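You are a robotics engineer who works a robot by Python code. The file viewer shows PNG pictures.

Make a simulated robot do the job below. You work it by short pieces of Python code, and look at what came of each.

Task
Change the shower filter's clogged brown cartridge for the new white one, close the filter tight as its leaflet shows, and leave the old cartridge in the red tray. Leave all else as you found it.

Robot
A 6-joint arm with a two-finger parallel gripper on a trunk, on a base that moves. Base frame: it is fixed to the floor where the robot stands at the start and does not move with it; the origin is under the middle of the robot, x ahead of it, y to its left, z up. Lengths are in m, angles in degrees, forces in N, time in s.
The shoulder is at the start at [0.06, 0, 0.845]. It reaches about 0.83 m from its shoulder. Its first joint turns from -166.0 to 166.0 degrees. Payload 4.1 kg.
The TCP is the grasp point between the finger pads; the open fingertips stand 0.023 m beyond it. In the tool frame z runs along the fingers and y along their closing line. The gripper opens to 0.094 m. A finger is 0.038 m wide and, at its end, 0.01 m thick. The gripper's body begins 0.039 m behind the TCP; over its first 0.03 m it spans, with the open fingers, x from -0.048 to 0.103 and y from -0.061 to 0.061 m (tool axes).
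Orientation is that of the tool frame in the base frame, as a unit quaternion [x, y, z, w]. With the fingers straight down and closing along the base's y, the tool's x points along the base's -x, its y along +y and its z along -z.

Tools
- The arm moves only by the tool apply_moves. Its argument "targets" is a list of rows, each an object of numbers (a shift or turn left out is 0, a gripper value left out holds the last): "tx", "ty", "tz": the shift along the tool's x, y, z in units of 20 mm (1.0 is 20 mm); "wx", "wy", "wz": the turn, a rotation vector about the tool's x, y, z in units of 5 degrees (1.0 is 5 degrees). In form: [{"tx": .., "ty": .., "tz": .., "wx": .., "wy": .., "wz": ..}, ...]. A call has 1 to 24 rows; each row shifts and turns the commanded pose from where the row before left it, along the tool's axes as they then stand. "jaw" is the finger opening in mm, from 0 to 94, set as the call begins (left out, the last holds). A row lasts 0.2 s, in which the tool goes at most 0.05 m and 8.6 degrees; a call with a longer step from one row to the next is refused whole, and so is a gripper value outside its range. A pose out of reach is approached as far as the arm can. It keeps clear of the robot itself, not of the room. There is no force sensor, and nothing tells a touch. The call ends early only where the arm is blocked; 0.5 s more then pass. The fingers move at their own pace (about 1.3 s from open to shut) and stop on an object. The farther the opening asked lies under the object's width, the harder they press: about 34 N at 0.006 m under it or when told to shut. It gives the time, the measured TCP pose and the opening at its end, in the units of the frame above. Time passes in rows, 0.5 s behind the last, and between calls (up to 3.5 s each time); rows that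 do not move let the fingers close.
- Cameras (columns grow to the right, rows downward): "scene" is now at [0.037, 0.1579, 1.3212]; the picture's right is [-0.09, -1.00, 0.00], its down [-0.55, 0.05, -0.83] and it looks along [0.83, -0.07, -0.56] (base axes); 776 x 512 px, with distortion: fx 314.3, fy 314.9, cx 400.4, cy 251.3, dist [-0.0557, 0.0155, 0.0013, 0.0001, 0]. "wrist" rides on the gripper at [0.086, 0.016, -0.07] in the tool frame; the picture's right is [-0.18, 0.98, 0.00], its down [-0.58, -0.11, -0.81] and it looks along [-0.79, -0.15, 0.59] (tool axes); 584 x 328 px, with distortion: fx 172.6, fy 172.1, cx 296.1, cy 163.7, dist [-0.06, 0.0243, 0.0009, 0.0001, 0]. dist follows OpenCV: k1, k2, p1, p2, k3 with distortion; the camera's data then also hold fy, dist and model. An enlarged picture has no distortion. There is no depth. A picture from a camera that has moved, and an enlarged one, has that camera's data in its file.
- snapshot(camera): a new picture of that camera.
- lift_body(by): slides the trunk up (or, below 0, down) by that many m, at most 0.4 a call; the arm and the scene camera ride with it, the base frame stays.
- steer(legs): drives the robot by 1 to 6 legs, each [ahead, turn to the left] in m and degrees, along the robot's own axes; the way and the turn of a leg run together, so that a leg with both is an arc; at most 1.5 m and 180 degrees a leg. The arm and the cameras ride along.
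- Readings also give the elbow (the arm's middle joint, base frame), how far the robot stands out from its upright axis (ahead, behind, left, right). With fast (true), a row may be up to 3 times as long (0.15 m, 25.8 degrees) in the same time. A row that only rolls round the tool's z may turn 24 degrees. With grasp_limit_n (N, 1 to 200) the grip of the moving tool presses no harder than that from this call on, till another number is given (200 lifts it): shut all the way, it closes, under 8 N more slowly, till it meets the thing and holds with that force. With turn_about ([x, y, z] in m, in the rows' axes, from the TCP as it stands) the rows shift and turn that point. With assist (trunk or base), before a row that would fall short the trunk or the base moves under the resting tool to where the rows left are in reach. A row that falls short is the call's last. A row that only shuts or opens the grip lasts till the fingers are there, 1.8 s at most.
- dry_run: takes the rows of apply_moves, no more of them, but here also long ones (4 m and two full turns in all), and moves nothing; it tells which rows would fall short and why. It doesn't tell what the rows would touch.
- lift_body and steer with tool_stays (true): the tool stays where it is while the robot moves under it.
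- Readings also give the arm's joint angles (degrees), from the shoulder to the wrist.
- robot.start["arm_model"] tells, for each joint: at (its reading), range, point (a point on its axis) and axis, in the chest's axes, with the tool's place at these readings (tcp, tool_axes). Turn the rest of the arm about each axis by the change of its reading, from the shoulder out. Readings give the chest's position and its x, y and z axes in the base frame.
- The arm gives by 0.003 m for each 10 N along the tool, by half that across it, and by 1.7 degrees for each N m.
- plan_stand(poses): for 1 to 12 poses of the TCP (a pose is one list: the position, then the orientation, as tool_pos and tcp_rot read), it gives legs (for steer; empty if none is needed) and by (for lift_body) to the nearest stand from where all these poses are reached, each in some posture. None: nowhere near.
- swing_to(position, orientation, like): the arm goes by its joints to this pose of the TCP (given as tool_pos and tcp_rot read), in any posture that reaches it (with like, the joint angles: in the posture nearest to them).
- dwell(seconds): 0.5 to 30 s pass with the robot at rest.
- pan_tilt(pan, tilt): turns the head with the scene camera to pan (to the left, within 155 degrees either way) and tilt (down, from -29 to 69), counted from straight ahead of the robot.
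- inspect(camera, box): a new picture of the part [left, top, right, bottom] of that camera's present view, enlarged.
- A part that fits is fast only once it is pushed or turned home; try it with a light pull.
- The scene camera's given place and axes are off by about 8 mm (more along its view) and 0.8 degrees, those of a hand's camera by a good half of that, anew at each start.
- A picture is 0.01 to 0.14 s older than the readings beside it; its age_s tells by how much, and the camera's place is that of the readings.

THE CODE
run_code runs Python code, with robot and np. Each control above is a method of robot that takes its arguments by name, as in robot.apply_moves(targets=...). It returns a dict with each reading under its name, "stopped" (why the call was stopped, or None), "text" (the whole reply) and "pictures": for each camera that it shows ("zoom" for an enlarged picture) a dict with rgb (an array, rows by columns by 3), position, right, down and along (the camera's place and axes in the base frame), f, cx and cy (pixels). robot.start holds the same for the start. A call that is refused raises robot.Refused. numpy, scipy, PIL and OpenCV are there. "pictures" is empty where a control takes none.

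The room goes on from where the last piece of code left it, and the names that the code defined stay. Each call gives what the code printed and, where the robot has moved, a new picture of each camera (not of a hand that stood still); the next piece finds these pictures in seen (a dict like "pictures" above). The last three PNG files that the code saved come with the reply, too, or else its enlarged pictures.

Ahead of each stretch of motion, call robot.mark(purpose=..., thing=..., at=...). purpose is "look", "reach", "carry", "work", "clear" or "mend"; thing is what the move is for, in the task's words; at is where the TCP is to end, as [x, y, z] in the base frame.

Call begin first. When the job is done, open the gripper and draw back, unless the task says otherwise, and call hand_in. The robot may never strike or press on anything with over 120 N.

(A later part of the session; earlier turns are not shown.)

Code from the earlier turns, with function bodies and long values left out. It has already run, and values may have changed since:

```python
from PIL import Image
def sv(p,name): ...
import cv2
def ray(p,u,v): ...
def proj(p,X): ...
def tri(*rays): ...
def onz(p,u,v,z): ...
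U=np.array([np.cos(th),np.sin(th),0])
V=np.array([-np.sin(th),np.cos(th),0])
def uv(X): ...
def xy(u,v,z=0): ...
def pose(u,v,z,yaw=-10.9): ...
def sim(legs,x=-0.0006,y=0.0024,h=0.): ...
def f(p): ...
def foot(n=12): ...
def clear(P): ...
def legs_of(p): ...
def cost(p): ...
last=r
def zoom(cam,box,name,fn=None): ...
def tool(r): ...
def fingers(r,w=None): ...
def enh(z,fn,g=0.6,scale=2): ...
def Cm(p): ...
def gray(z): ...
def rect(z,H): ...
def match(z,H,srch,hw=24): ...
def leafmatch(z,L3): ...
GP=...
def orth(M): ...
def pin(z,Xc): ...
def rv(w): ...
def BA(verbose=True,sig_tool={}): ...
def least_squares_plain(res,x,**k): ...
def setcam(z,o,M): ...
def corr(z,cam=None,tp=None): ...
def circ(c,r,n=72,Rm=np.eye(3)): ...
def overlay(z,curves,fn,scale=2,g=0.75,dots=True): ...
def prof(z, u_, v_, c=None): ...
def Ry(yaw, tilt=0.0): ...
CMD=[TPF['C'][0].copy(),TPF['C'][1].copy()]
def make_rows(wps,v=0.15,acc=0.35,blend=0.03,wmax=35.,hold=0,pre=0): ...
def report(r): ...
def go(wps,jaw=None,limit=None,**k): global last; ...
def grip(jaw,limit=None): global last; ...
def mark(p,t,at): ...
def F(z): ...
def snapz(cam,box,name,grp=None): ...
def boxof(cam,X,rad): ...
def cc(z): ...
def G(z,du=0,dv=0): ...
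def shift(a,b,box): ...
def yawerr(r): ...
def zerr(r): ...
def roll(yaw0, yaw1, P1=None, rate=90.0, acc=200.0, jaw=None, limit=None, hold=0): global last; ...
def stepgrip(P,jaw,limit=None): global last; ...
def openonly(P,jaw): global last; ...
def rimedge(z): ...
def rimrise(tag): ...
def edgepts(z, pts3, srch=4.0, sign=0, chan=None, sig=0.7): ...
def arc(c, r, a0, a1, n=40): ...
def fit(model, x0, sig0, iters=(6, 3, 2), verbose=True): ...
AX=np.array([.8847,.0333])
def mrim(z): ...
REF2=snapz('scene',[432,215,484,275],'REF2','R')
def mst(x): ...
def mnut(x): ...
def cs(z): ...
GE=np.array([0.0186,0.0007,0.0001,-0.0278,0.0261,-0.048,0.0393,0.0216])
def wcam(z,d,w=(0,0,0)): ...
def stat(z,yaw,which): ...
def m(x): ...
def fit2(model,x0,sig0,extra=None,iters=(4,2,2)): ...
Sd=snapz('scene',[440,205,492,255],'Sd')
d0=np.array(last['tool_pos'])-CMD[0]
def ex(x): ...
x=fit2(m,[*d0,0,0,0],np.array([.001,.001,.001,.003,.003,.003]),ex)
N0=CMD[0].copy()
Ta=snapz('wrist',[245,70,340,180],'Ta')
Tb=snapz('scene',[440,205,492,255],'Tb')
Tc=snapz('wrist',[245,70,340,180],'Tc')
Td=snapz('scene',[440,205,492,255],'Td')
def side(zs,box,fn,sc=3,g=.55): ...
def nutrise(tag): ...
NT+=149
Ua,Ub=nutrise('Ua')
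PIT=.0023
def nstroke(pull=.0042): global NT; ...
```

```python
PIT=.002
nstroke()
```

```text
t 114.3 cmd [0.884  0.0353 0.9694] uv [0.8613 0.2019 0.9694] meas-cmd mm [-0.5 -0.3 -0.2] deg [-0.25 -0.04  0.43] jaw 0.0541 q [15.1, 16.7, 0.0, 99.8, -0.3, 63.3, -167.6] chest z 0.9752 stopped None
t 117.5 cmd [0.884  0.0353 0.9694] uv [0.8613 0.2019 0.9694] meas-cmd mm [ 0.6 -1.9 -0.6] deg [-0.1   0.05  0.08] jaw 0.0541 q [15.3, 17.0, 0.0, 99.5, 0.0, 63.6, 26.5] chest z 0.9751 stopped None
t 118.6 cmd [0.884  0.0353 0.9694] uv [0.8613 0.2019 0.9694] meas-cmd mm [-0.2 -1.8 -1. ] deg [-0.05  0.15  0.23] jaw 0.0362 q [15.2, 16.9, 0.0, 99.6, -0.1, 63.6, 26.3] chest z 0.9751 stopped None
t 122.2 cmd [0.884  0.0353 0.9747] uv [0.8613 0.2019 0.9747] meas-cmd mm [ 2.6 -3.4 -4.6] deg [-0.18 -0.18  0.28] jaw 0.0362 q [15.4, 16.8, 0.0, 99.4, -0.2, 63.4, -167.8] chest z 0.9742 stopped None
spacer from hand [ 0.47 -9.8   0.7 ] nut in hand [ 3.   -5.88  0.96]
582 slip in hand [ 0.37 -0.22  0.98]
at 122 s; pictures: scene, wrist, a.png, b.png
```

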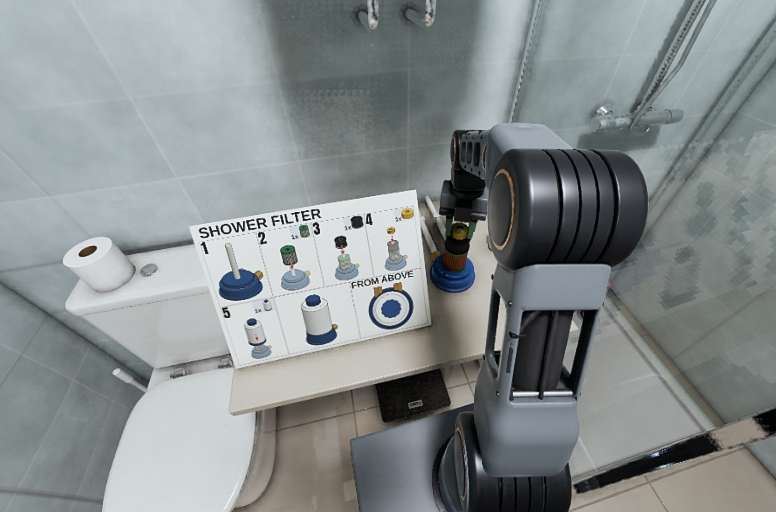

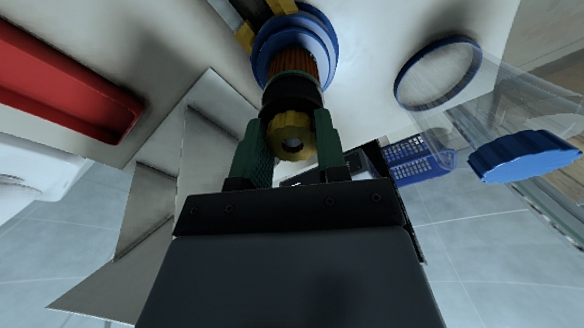

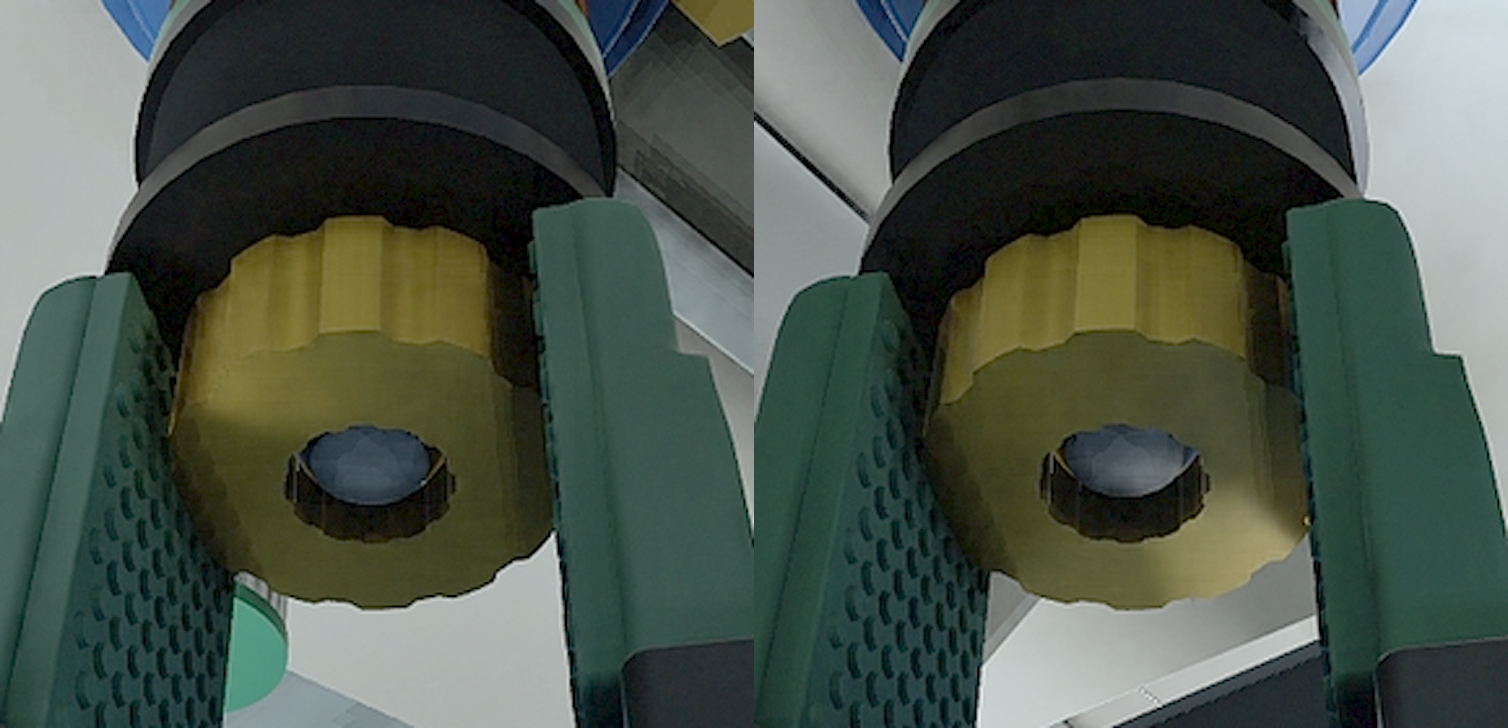

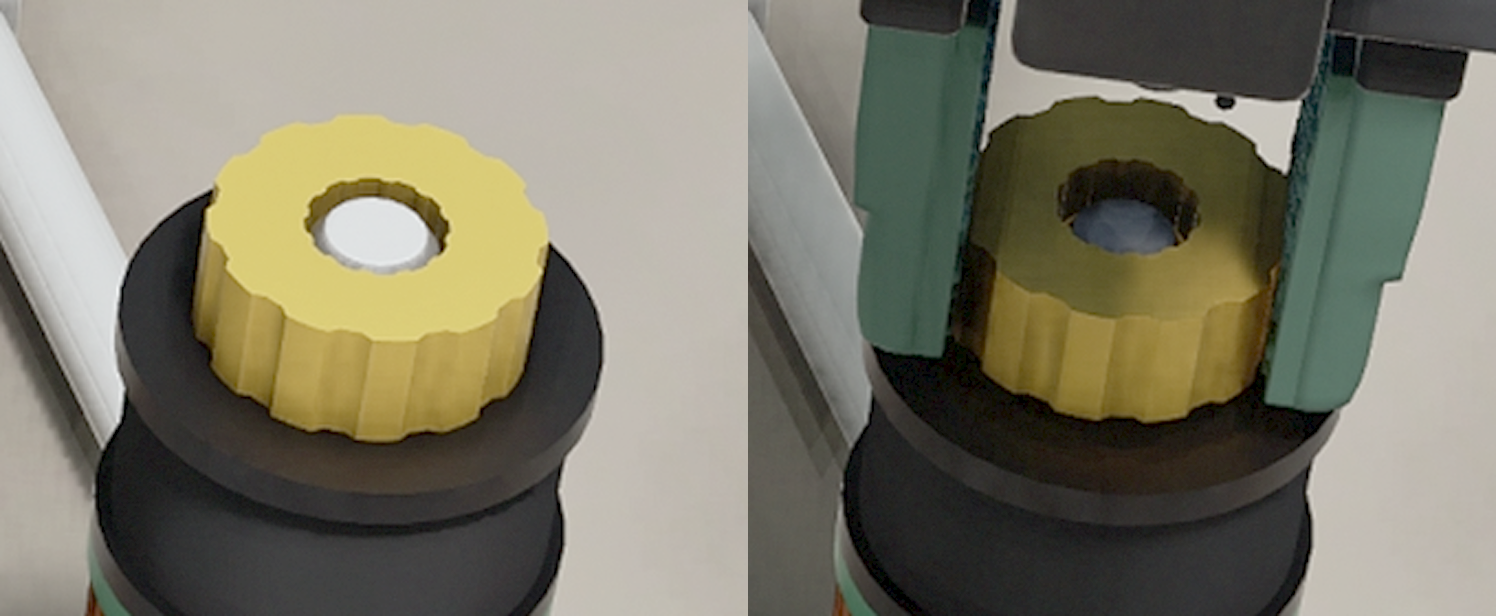

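```python
N0=N0-[0,0,.0013]
nstroke()
```

```text
t 123.1 cmd [0.884  0.0353 0.9692] uv [0.8613 0.2019 0.9692] meas-cmd mm [-0.7  0.5 -2.4] deg [-0.14 -0.07  0.32] jaw 0.054 q [15.2, 16.8, 0.0, 99.9, -0.1, 63.3, -167.7] chest z 0.9757 stopped None
t 126.3 cmd [0.884  0.0353 0.9692] uv [0.8613 0.2019 0.9692] meas-cmd mm [-0.9 -0.  -1.5] deg [-0.21  0.35  0.08] jaw 0.054 q [15.1, 16.9, 0.0, 99.6, -0.2, 63.7, 26.8] chest z 0.9757 stopped None
t 127.5 cmd [0.884  0.0353 0.9692] uv [0.8613 0.2019 0.9692] meas-cmd mm [-0.7 -0.3 -0.5] deg [-0.    0.26 -0.03] jaw 0.0383 q [15.2, 16.9, 0.0, 99.6, -0.2, 63.7, 26.6] chest z 0.9757 stopped None
t 131.1 cmd [0.884  0.0353 0.9744] uv [0.8613 0.2019 0.9744] meas-cmd mm [ 3.2 -4.1 -5.3] deg [-0.36 -0.36  0.18] jaw 0.0383 q [15.4, 16.7, 0.0, 99.6, -0.2, 63.3, -167.8] chest z 0.975 stopped None
spacer from hand [ 0.57 -8.31  0.7 ] nut in hand [-2.94 -3.24  0.84]
776 slip in hand [ 0.37 -0.57  0.98]
at 131 s; pictures: scene, wrist, a.png, b.png
```

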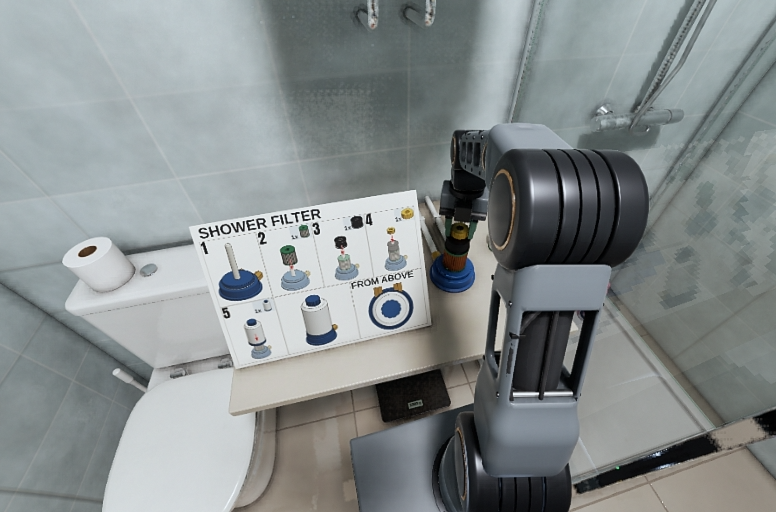

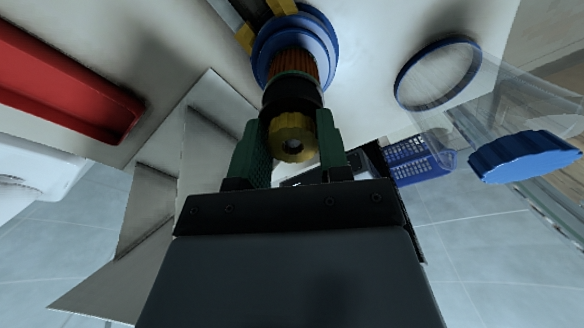

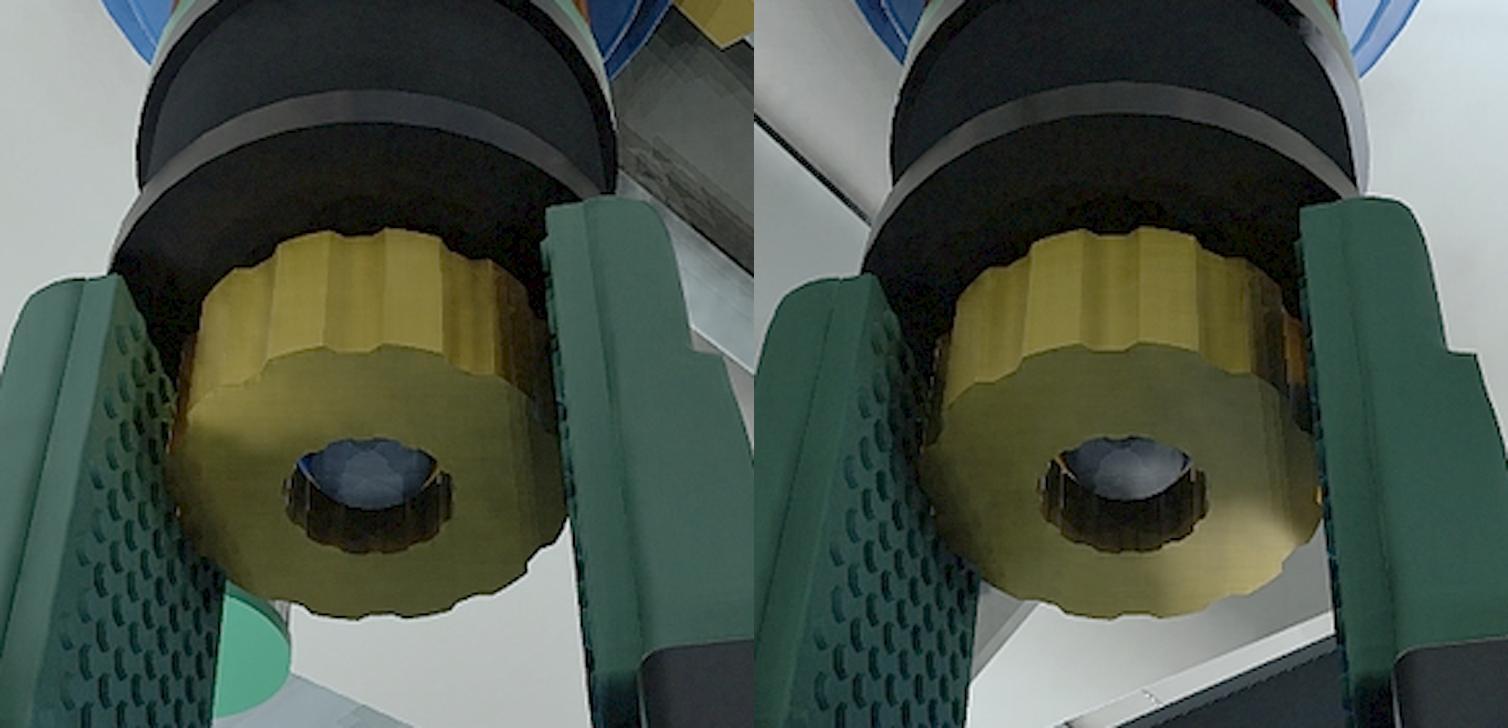

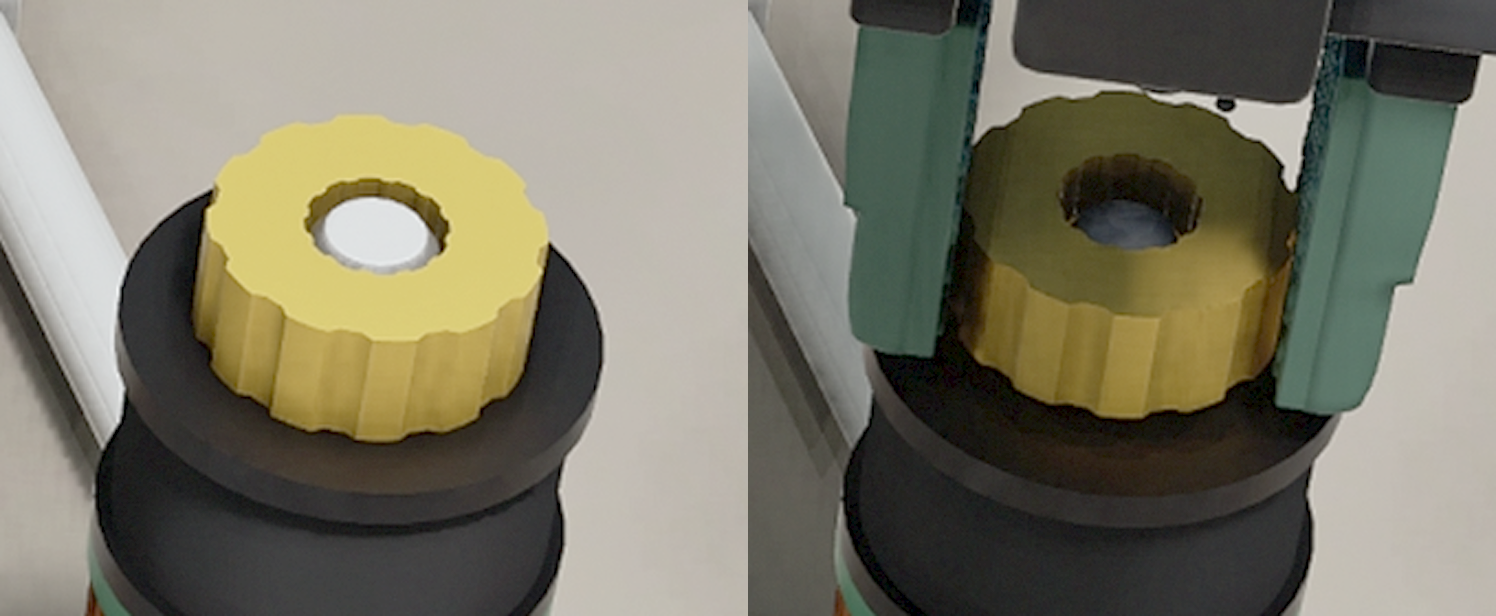

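```python
def axis_in_tool(z,yaw,which=('spacer','cartt','cartb')):
    def m(x): return stat(wcam(z,np.r_[x[:2],-.0025]),yaw,which)
    x=fit2(m,[0,-.001],np.array([.003,.003]),iters=(7,4,2))
    return (z['tp'][1].T@np.r_[AX-z['tp'][0][:2]-x,0])[:2]
def centre(zA,yA,zB,yB,which=('spacer','cartt','cartb')):
    a,b=axis_in_tool(zA,yA,which),axis_in_tool(zB,yB,which)
    MA,MB=zA['tp'][1].T[:2,:2],zB['tp'][1].T[:2,:2]
    e=np.linalg.solve(MA-MB,a-b);print('axis offset mm',(e*1e3).round(2),'camera bias',((a-MA@e)*1e3).round(2));return np.r_[e,0]
def nstroke(pull=.0042):
    global NT,N0
    h=NT/360*PIT
    openonly(N0+[0,0,h],54);zA=snapz('wrist',[245,40,340,180],'tA')
    roll(154,-40);zB=snapz('wrist',[245,40,340,180],'tB')
    e=centre(zA,154,zB,-40);assert np.linalg.norm(e)<.004
    N0=N0+e
    openonly(N0+[0,0,h],0)
    w0=snapz('wrist',[245,70,340,180],'tmp')
    if last['gripper_width']>.04: grip(0);w0=snapz('wrist',[245,70,340,180],'tmp')
    roll(-40,154,N0+[0,0,h+194/360*PIT+pull],rate=70);NT+=194
    z,w=nutrise('Ua');print(NT,'slip in hand',shift(w0,w,(240,120,340,165)))
    side([w0,w],(150,40,440,320),'a.png',2.6);side([REF2,z],(230,20,570,300),'b.png',2.2)
nstroke()
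```

```text
t 131.8 cmd [0.884  0.0353 0.9702] uv [0.8613 0.2019 0.9702] meas-cmd mm [-0.6  0.9  1.4] deg [-0.22  0.07  0.28] jaw 0.0544 q [15.2, 16.7, 0.0, 99.6, -0.2, 63.8, -167.5] chest z 0.9751 stopped None
t 135.0 cmd [0.884  0.0353 0.9702] uv [0.8613 0.2019 0.9702] meas-cmd mm [ 0.3 -1.1 -0.2] deg [-0.05  0.15  0.08] jaw 0.0544 q [15.3, 16.8, 0.0, 99.6, -0.1, 63.7, 26.4] chest z 0.975 stopped None
axis offset mm [ 0.61 -1.76] camera bias [1.51 0.37]
t 136.0 cmd [0.8846 0.0336 0.9702] uv [0.8623 0.2003 0.9702] meas-cmd mm [-0.2 -1.3 -0.2] deg [-0.16  0.2   0.08] jaw 0.0385 q [15.3, 17.0, 0.0, 99.2, -0.2, 63.8, 26.4] chest z 0.975 stopped None
t 139.5 cmd [0.8846 0.0336 0.9755] uv [0.8623 0.2003 0.9755] meas-cmd mm [-0.5  0.8 -4.9] deg [0.25 0.04 0.43] jaw 0.0384 q [15.5, 16.8, 0.0, 99.3, 0.2, 64.0, -168.1] chest z 0.975 stopped None
spacer from hand [ -0.84 -18.64   0.69] nut in hand [  4.03 -10.4    0.94]
970 slip in hand [ 0.04 -0.08  0.98]
at 140 s; pictures: scene, wrist, a.png, b.png
```

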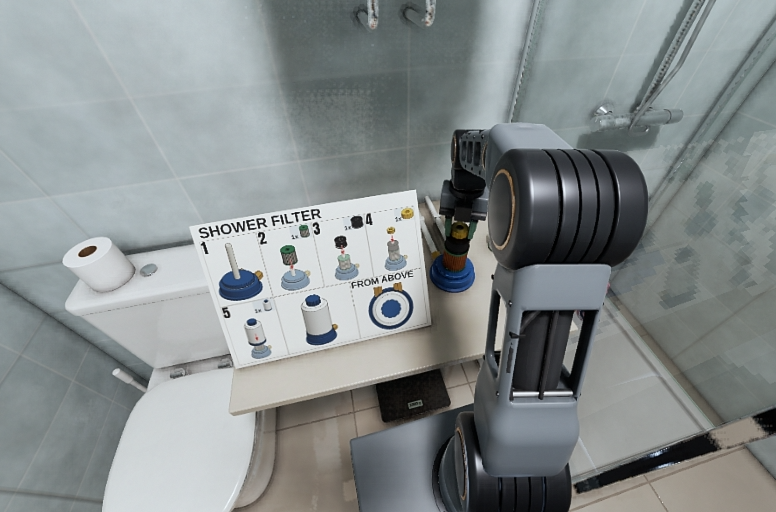

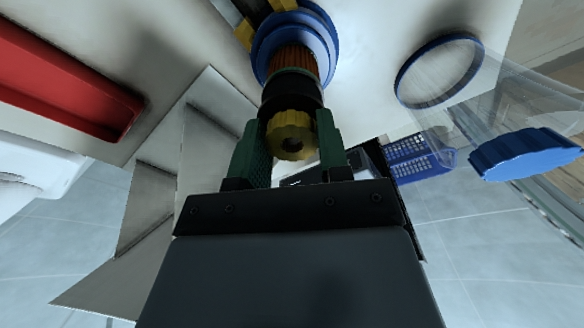

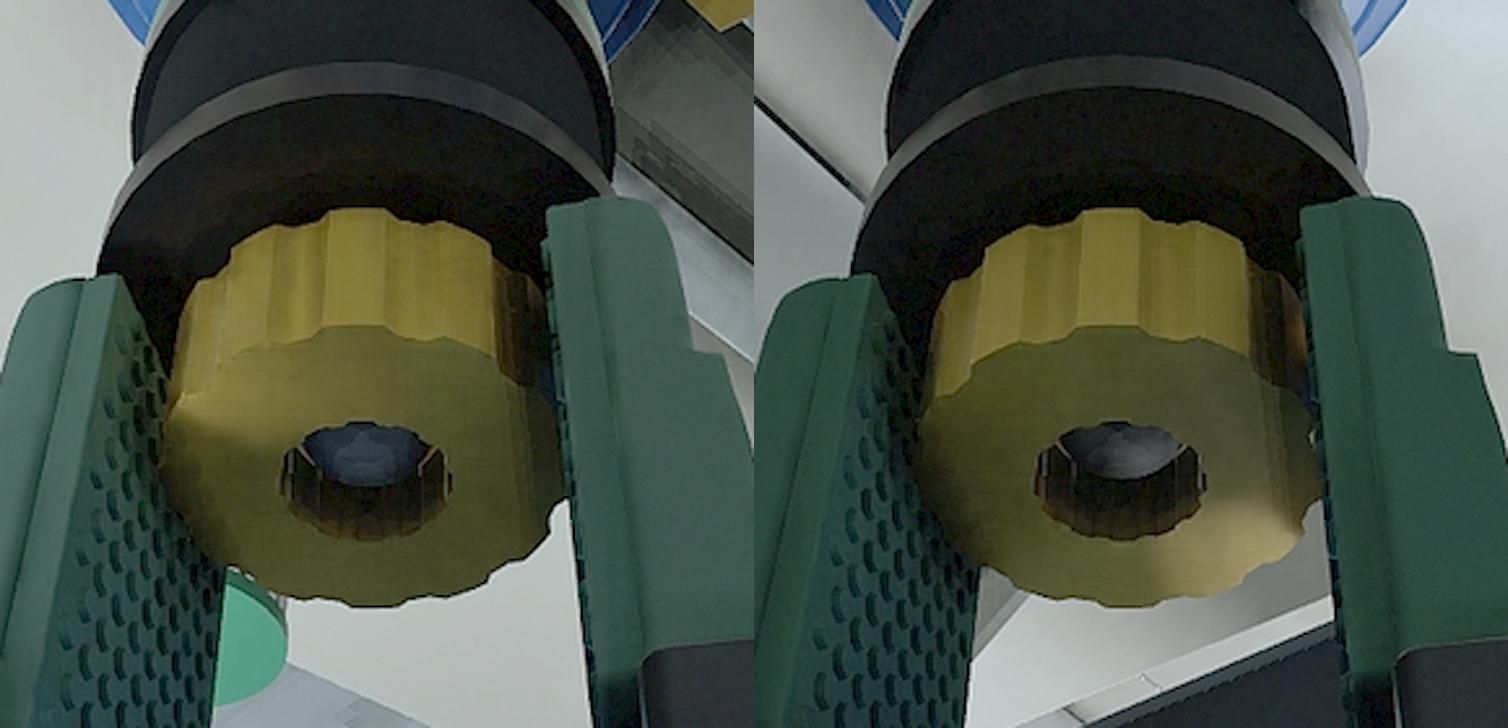

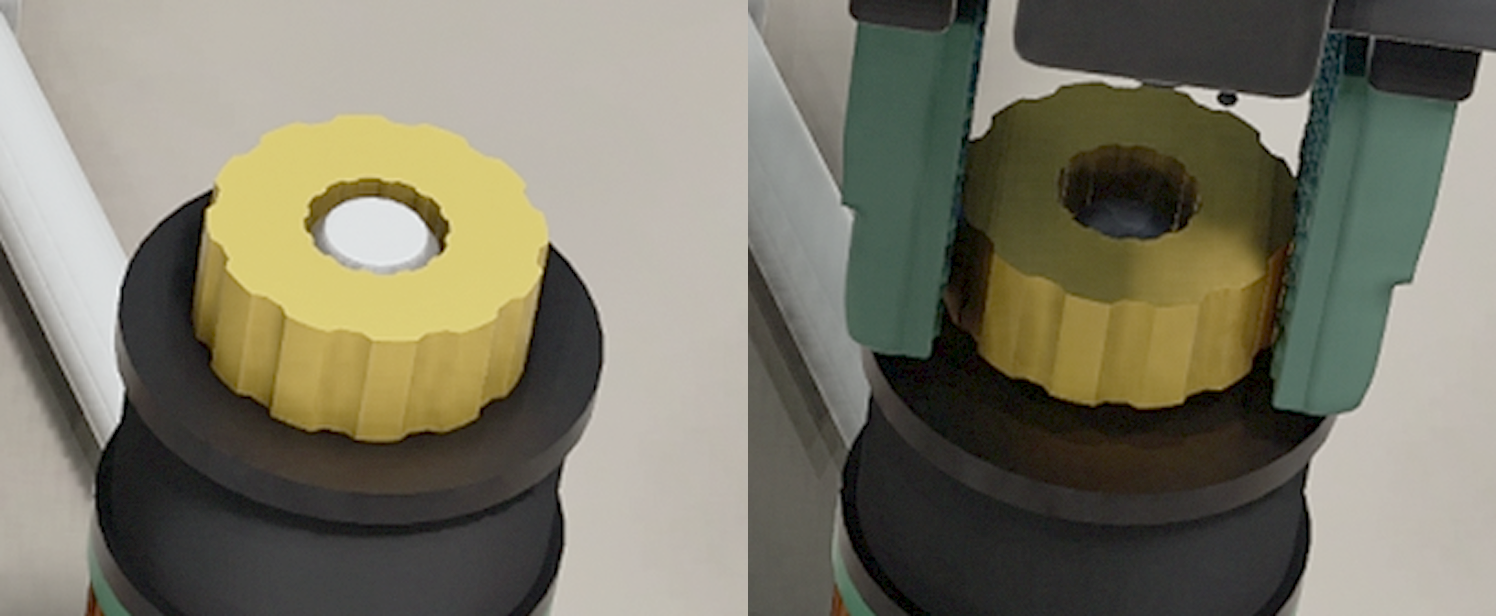

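```python
def nstroke(pull=.0042):
    global NT,N0
    h=NT/360*PIT
    openonly(N0+[0,0,h],54);zA=snapz('wrist',[245,40,340,180],'tA')
    roll(154,-40);zB=snapz('wrist',[245,40,340,180],'tB')
    e=centre(zA,154,zB,-40)
    if .0007<np.linalg.norm(e)<.004: N0=N0+e
    openonly(N0+[0,0,h],0)
    if last['gripper_width']>.04: grip(0)
    w0=snapz('wrist',[245,70,340,180],'tmp')
    roll(-40,154,N0+[0,0,h+194/360*PIT+pull],rate=75);NT+=194
    z,w=nutrise('Ua');print(NT,'slip in hand',shift(w0,w,(240,120,340,165)),'hand rise px',shift(w0,w,(230,50,350,90)))
    side([w0,w],(150,40,440,320),'a.png',2.6);side([REF2,z],(230,20,570,300),'b.png',2.2)
nstroke()
```

```text
t 140.5 cmd [0.8846 0.0336 0.9713] uv [0.8623 0.2003 0.9713] meas-cmd mm [-1.  -0.2  0.9] deg [0.14 0.07 0.54] jaw 0.0534 q [15.5, 16.8, 0.0, 99.1, 0.2, 64.2, -168.3] chest z 0.9751 stopped None
t 143.5 cmd [0.8846 0.0336 0.9713] uv [0.8623 0.2003 0.9713] meas-cmd mm [-0.1 -0.3 -0.2] deg [-0.1   0.05  0.33] jaw 0.0534 q [15.4, 16.9, 0.0, 99.0, 0.0, 64.1, 26.0] chest z 0.975 stopped None
axis offset mm [-0.78  0.25] camera bias [0.81 0.33]
t 145.1 cmd [0.8838 0.0338 0.9713] uv [0.8615 0.2004 0.9713] meas-cmd mm [-0.7 -0.6  0.4] deg [0.05 0.1  0.33] jaw 0.0363 q [15.4, 16.8, 0.0, 99.3, 0.0, 64.0, 26.1] chest z 0.975 stopped None
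t 148.5 cmd [0.8838 0.0338 0.9766] uv [0.8615 0.2004 0.9766] meas-cmd mm [-0.1  0.8  1.8] deg [-0.11  0.04  0.65] jaw 0.0363 q [15.3, 16.1, 0.0, 98.9, -0.1, 64.8, -168.2] chest z 0.975 stopped None
spacer from hand [-20.59  15.11   0.46] nut in hand [ -3.02 -10.37   0.82]
1164 slip in hand [-0.07 -0.15  0.97] hand rise px [ -0.38 -22.33   0.58]
at 148 s; pictures: scene, wrist, a.png, b.png
```

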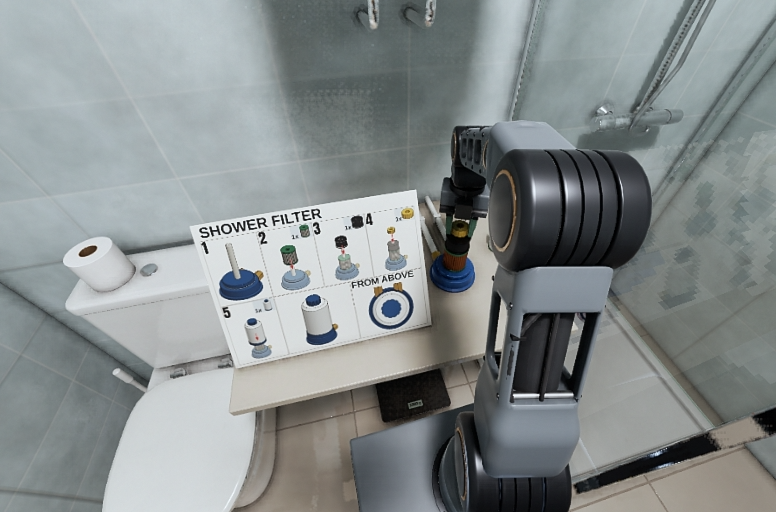

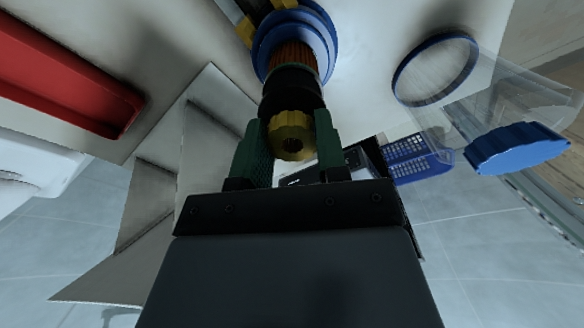

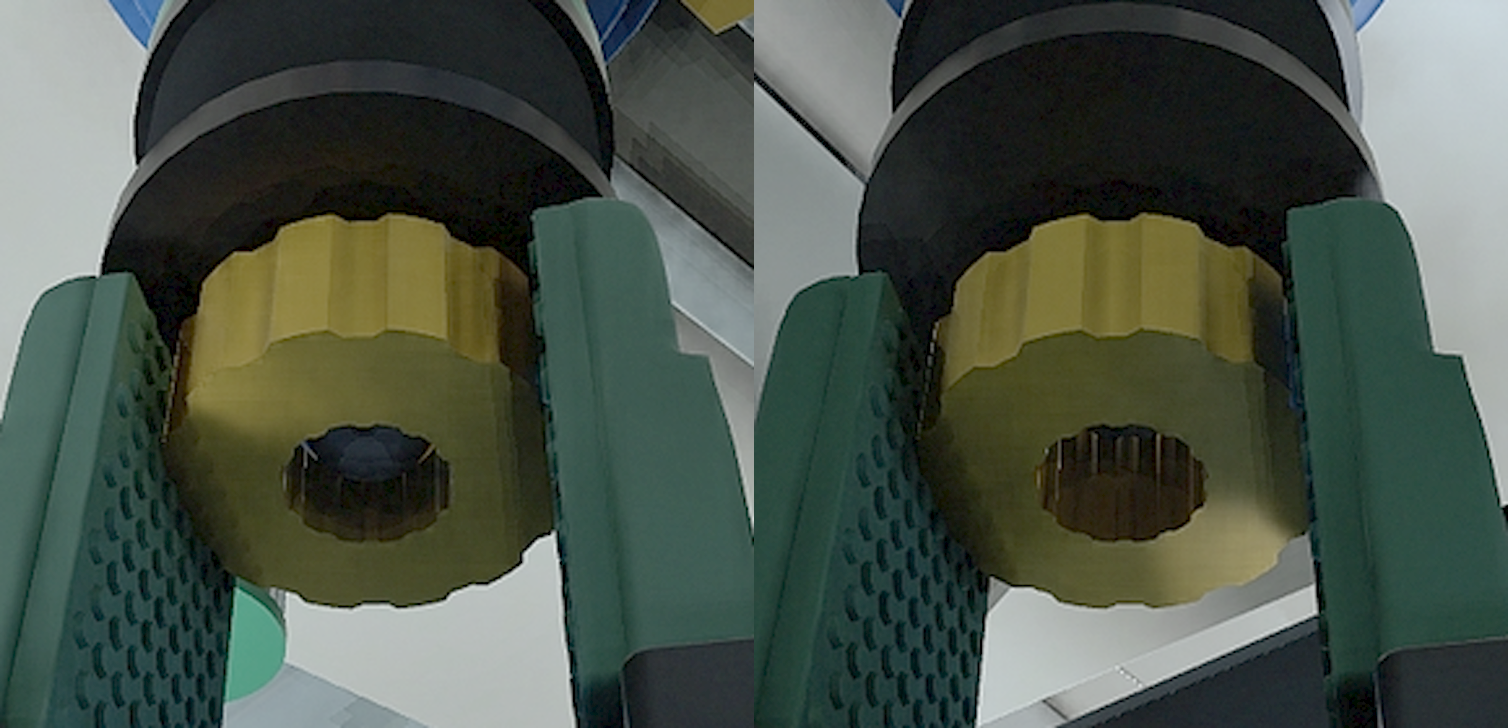

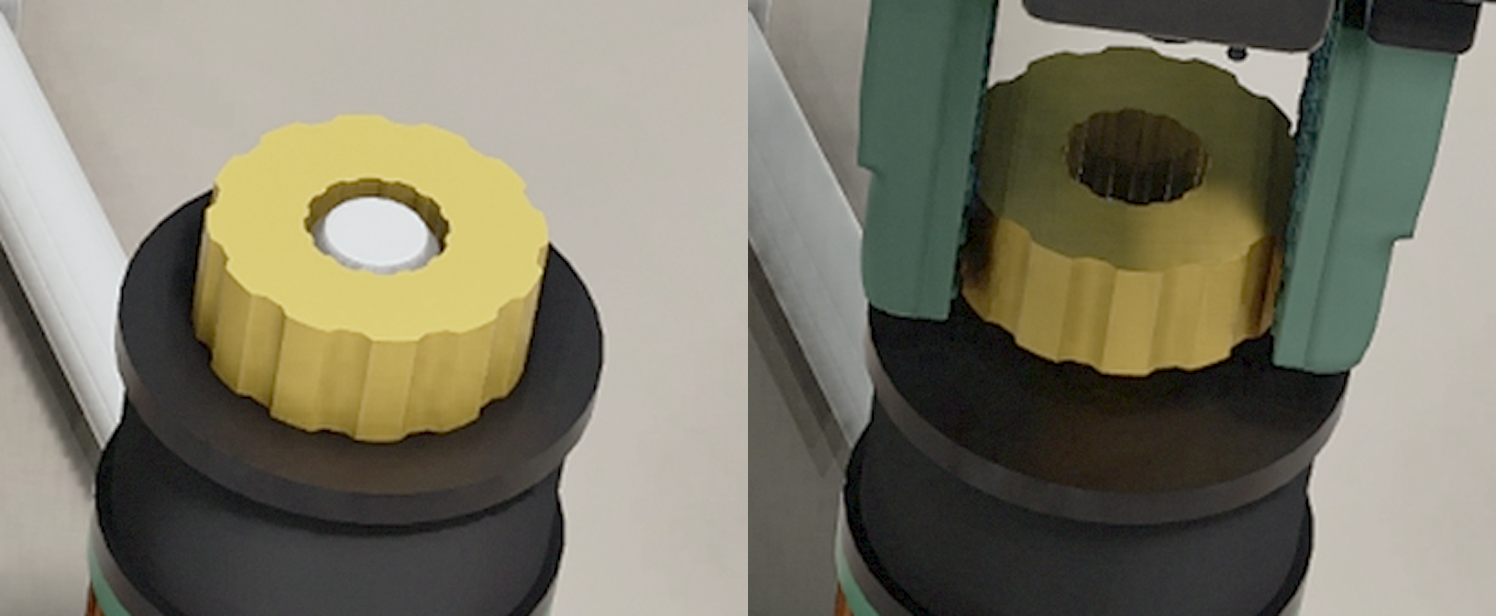

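```python
PN=xy(.757,.215,.8255)
NUTREF=Ub=snapz('wrist',[245,70,340,180],'NUTREF');NUTCMD=CMD[0].copy()
mark('carry','yellow nut',PN)
r=go([(CMD[0]+[0,0,.026],)],v=.04)
w=snapz('wrist',[245,70,340,180],'tmp');s=shift(NUTREF,w,(240,120,340,165));print('slip',s)
if r['gripper_width']>.034 and abs(s[1])<3:
    r=go([(xy(.80,.21,1.01),Ry(70)),(PN+[0,0,.13],Ry(15)),(PN+[0,0,.008],Ry(0))],v=.14,wmax=43,blend=[.03,.04])
    dz=r['tool_pos'][2]-CMD[0][2]
    r=go([(PN-[0,0,np.clip(dz*.7,-.0015,.0015)],)],v=.02)
Va=snapz('scene',[440,270,530,350],'Va');enh(Va,'a.png',.7)
Vb=snapz('wrist',[245,70,340,180],'Vb');enh(Vb,'b.png',.6)
```

```text
t 150.4 cmd [0.8838 0.0338 1.0026] uv [0.8615 0.2004 1.0026] meas-cmd mm [-0.8  1.1 -1.5] deg [0.   0.   0.43] jaw 0.0363 q [15.3, 14.8, 0.0, 96.4, -0.1, 68.8, -168.0] chest z 0.975 stopped None
slip [-0.11  0.1   0.65]
t 155.4 cmd [0.784  0.068  0.8335] uv [0.757  0.215  0.8335] meas-cmd mm [-1.2 -2.  -1.4] deg [0.02 0.23 0.69] jaw 0.0363 q [17.2, 15.4, 0.0, 130.1, -0.2, 34.6, -15.9] chest z 0.975 stopped None
t 156.3 cmd [0.784  0.068  0.8265] uv [0.757  0.215  0.8265] meas-cmd mm [-0.6 -0.6  0. ] deg [0.02 0.23 0.23] jaw 0.0363 q [17.2, 16.3, 0.0, 130.2, -0.3, 33.5, -15.4] chest z 0.975 stopped None
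at 156 s; pictures: scene, wrist, a.png, b.png
```

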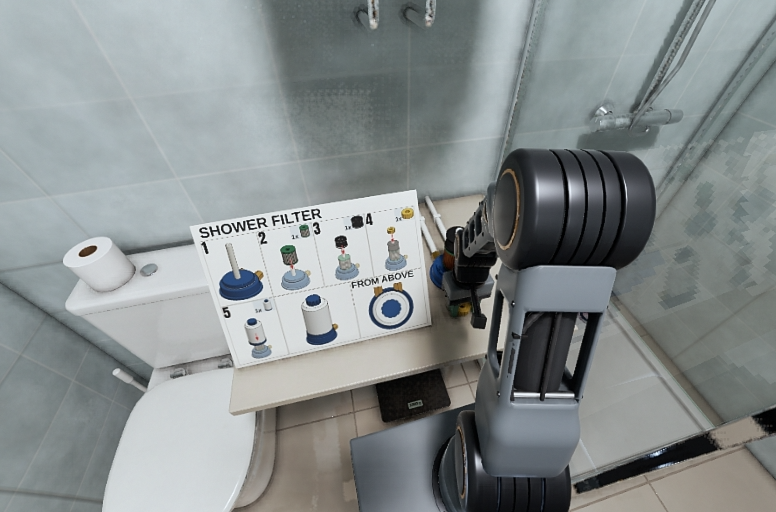

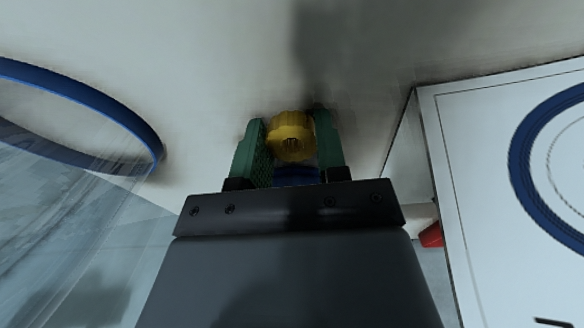

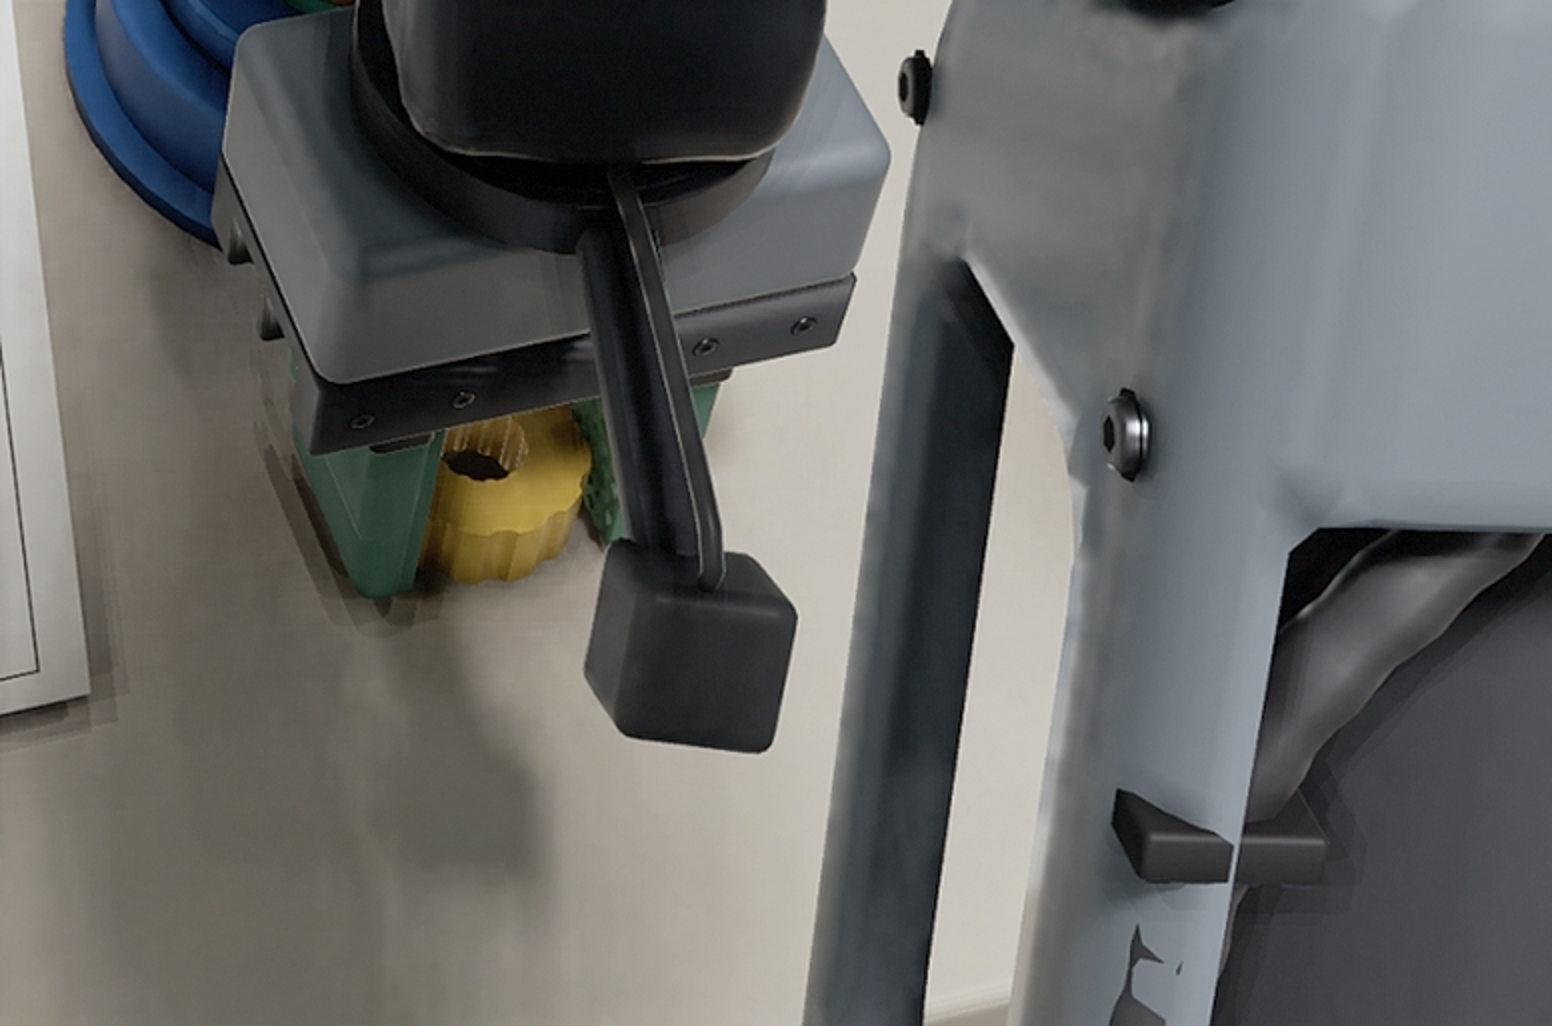

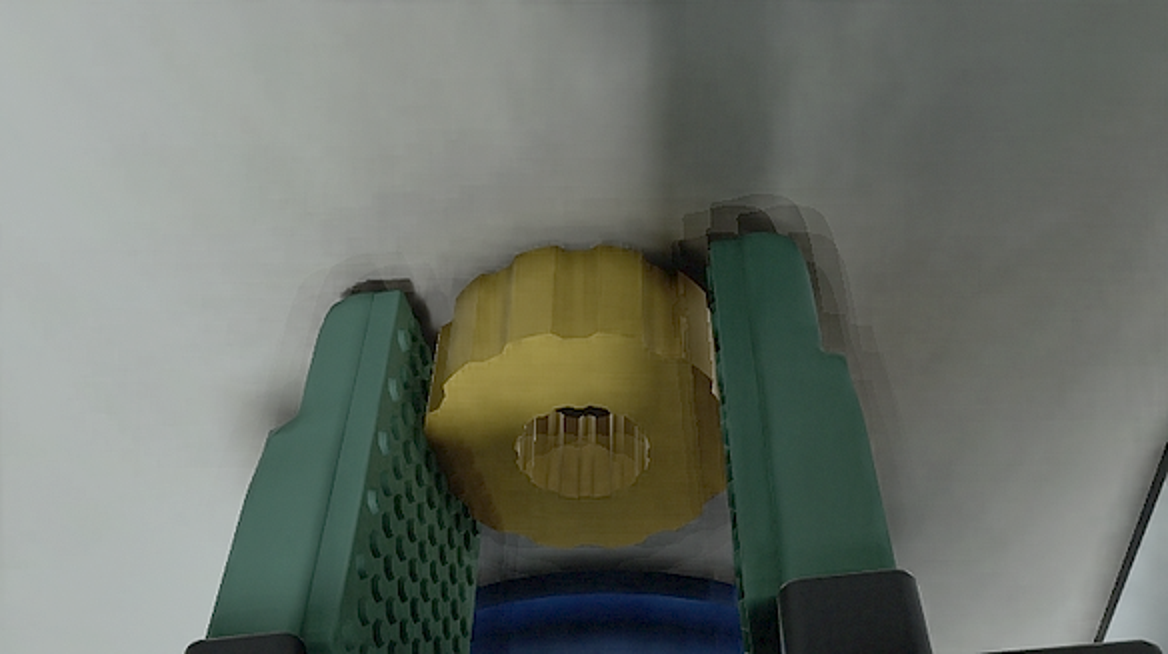

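```python
mark('clear','yellow nut',PN+[0,0,.05])
grip(56)
NUT=(CMD[0].copy(),CMD[1].copy());Vc=snapz('wrist',[245,70,340,180],'Vc');print('nut settled by',shift(Vb,Vc,(240,120,340,165)))
A0=np.array([.8845,.0334])
def A(z,du=0,dv=0): return np.array([A0[0],A0[1],z])+du*U+dv*V
mark('reach','black spacer',A(.9298))
r=go([(PN+[0,0,.03],),(xy(.765,.2,.955),),(A(.955),),(A(.9305),)],jaw=78,v=.13,blend=[.01,.04,.02])
Wa=snapz('wrist',[235,40,355,190],'Wa');Wb=snapz('scene',[432,215,492,275],'Wb');Wc=snapz('wrist',[235,0,355,170],'Wc')
def m(x): return stat(wcam(Wc,x[:3],x[3:6]),0,['flange','cartb','cartt'])+stat(wcam(Wa,x[:3],x[3:6]),0,['spacer','rod'])
d0=np.array(last['tool_pos'])-CMD[0]
x=fit2(m,[*d0,0,0,0],np.array([.001,.001,.001,.003,.003,.003]),iters=(6,3,2));print('offset',x*1e3,'tcp',CMD[0]+x[:3])
overlay(wcam(Wa,x[:3],x[3:6]),[c for _,c in m(x)],'a.png',g=.5)
overlay(cs(Wb),[np.array([CMD[0]+x[:3]+rv(x[3:6])@CMD[1]@GP[n](GE) for n in ('s1m','s2m','s1p','s2p')])],'b.png',g=.5)
```

```text
t 157.1 cmd [0.784  0.068  0.8265] uv [0.757  0.215  0.8265] meas-cmd mm [-0.7 -0.5 -0.1] deg [0.02 0.23 0.23] jaw 0.0563 q [17.2, 16.4, 0.0, 130.2, -0.3, 33.5, -15.4] chest z 0.975 stopped None
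nut settled by [-0.51 -0.02  0.97]
t 159.9 cmd [0.8845 0.0334 0.9305] uv [0.8622 0.2001 0.9305] meas-cmd mm [ 0.1 -0.1  0.3] deg [0.03 0.34 0.23] jaw 0.078 q [15.3, 19.8, 0.0, 102.4, -0.2, 58.0, -13.7] chest z 0.975 stopped None
offset [ 1.6721 -0.0369 -1.6165  0.634   8.1293 -0.0193] tcp [0.8862 0.0334 0.9289]
at 160 s; pictures: scene, wrist, a.png, b.png
```

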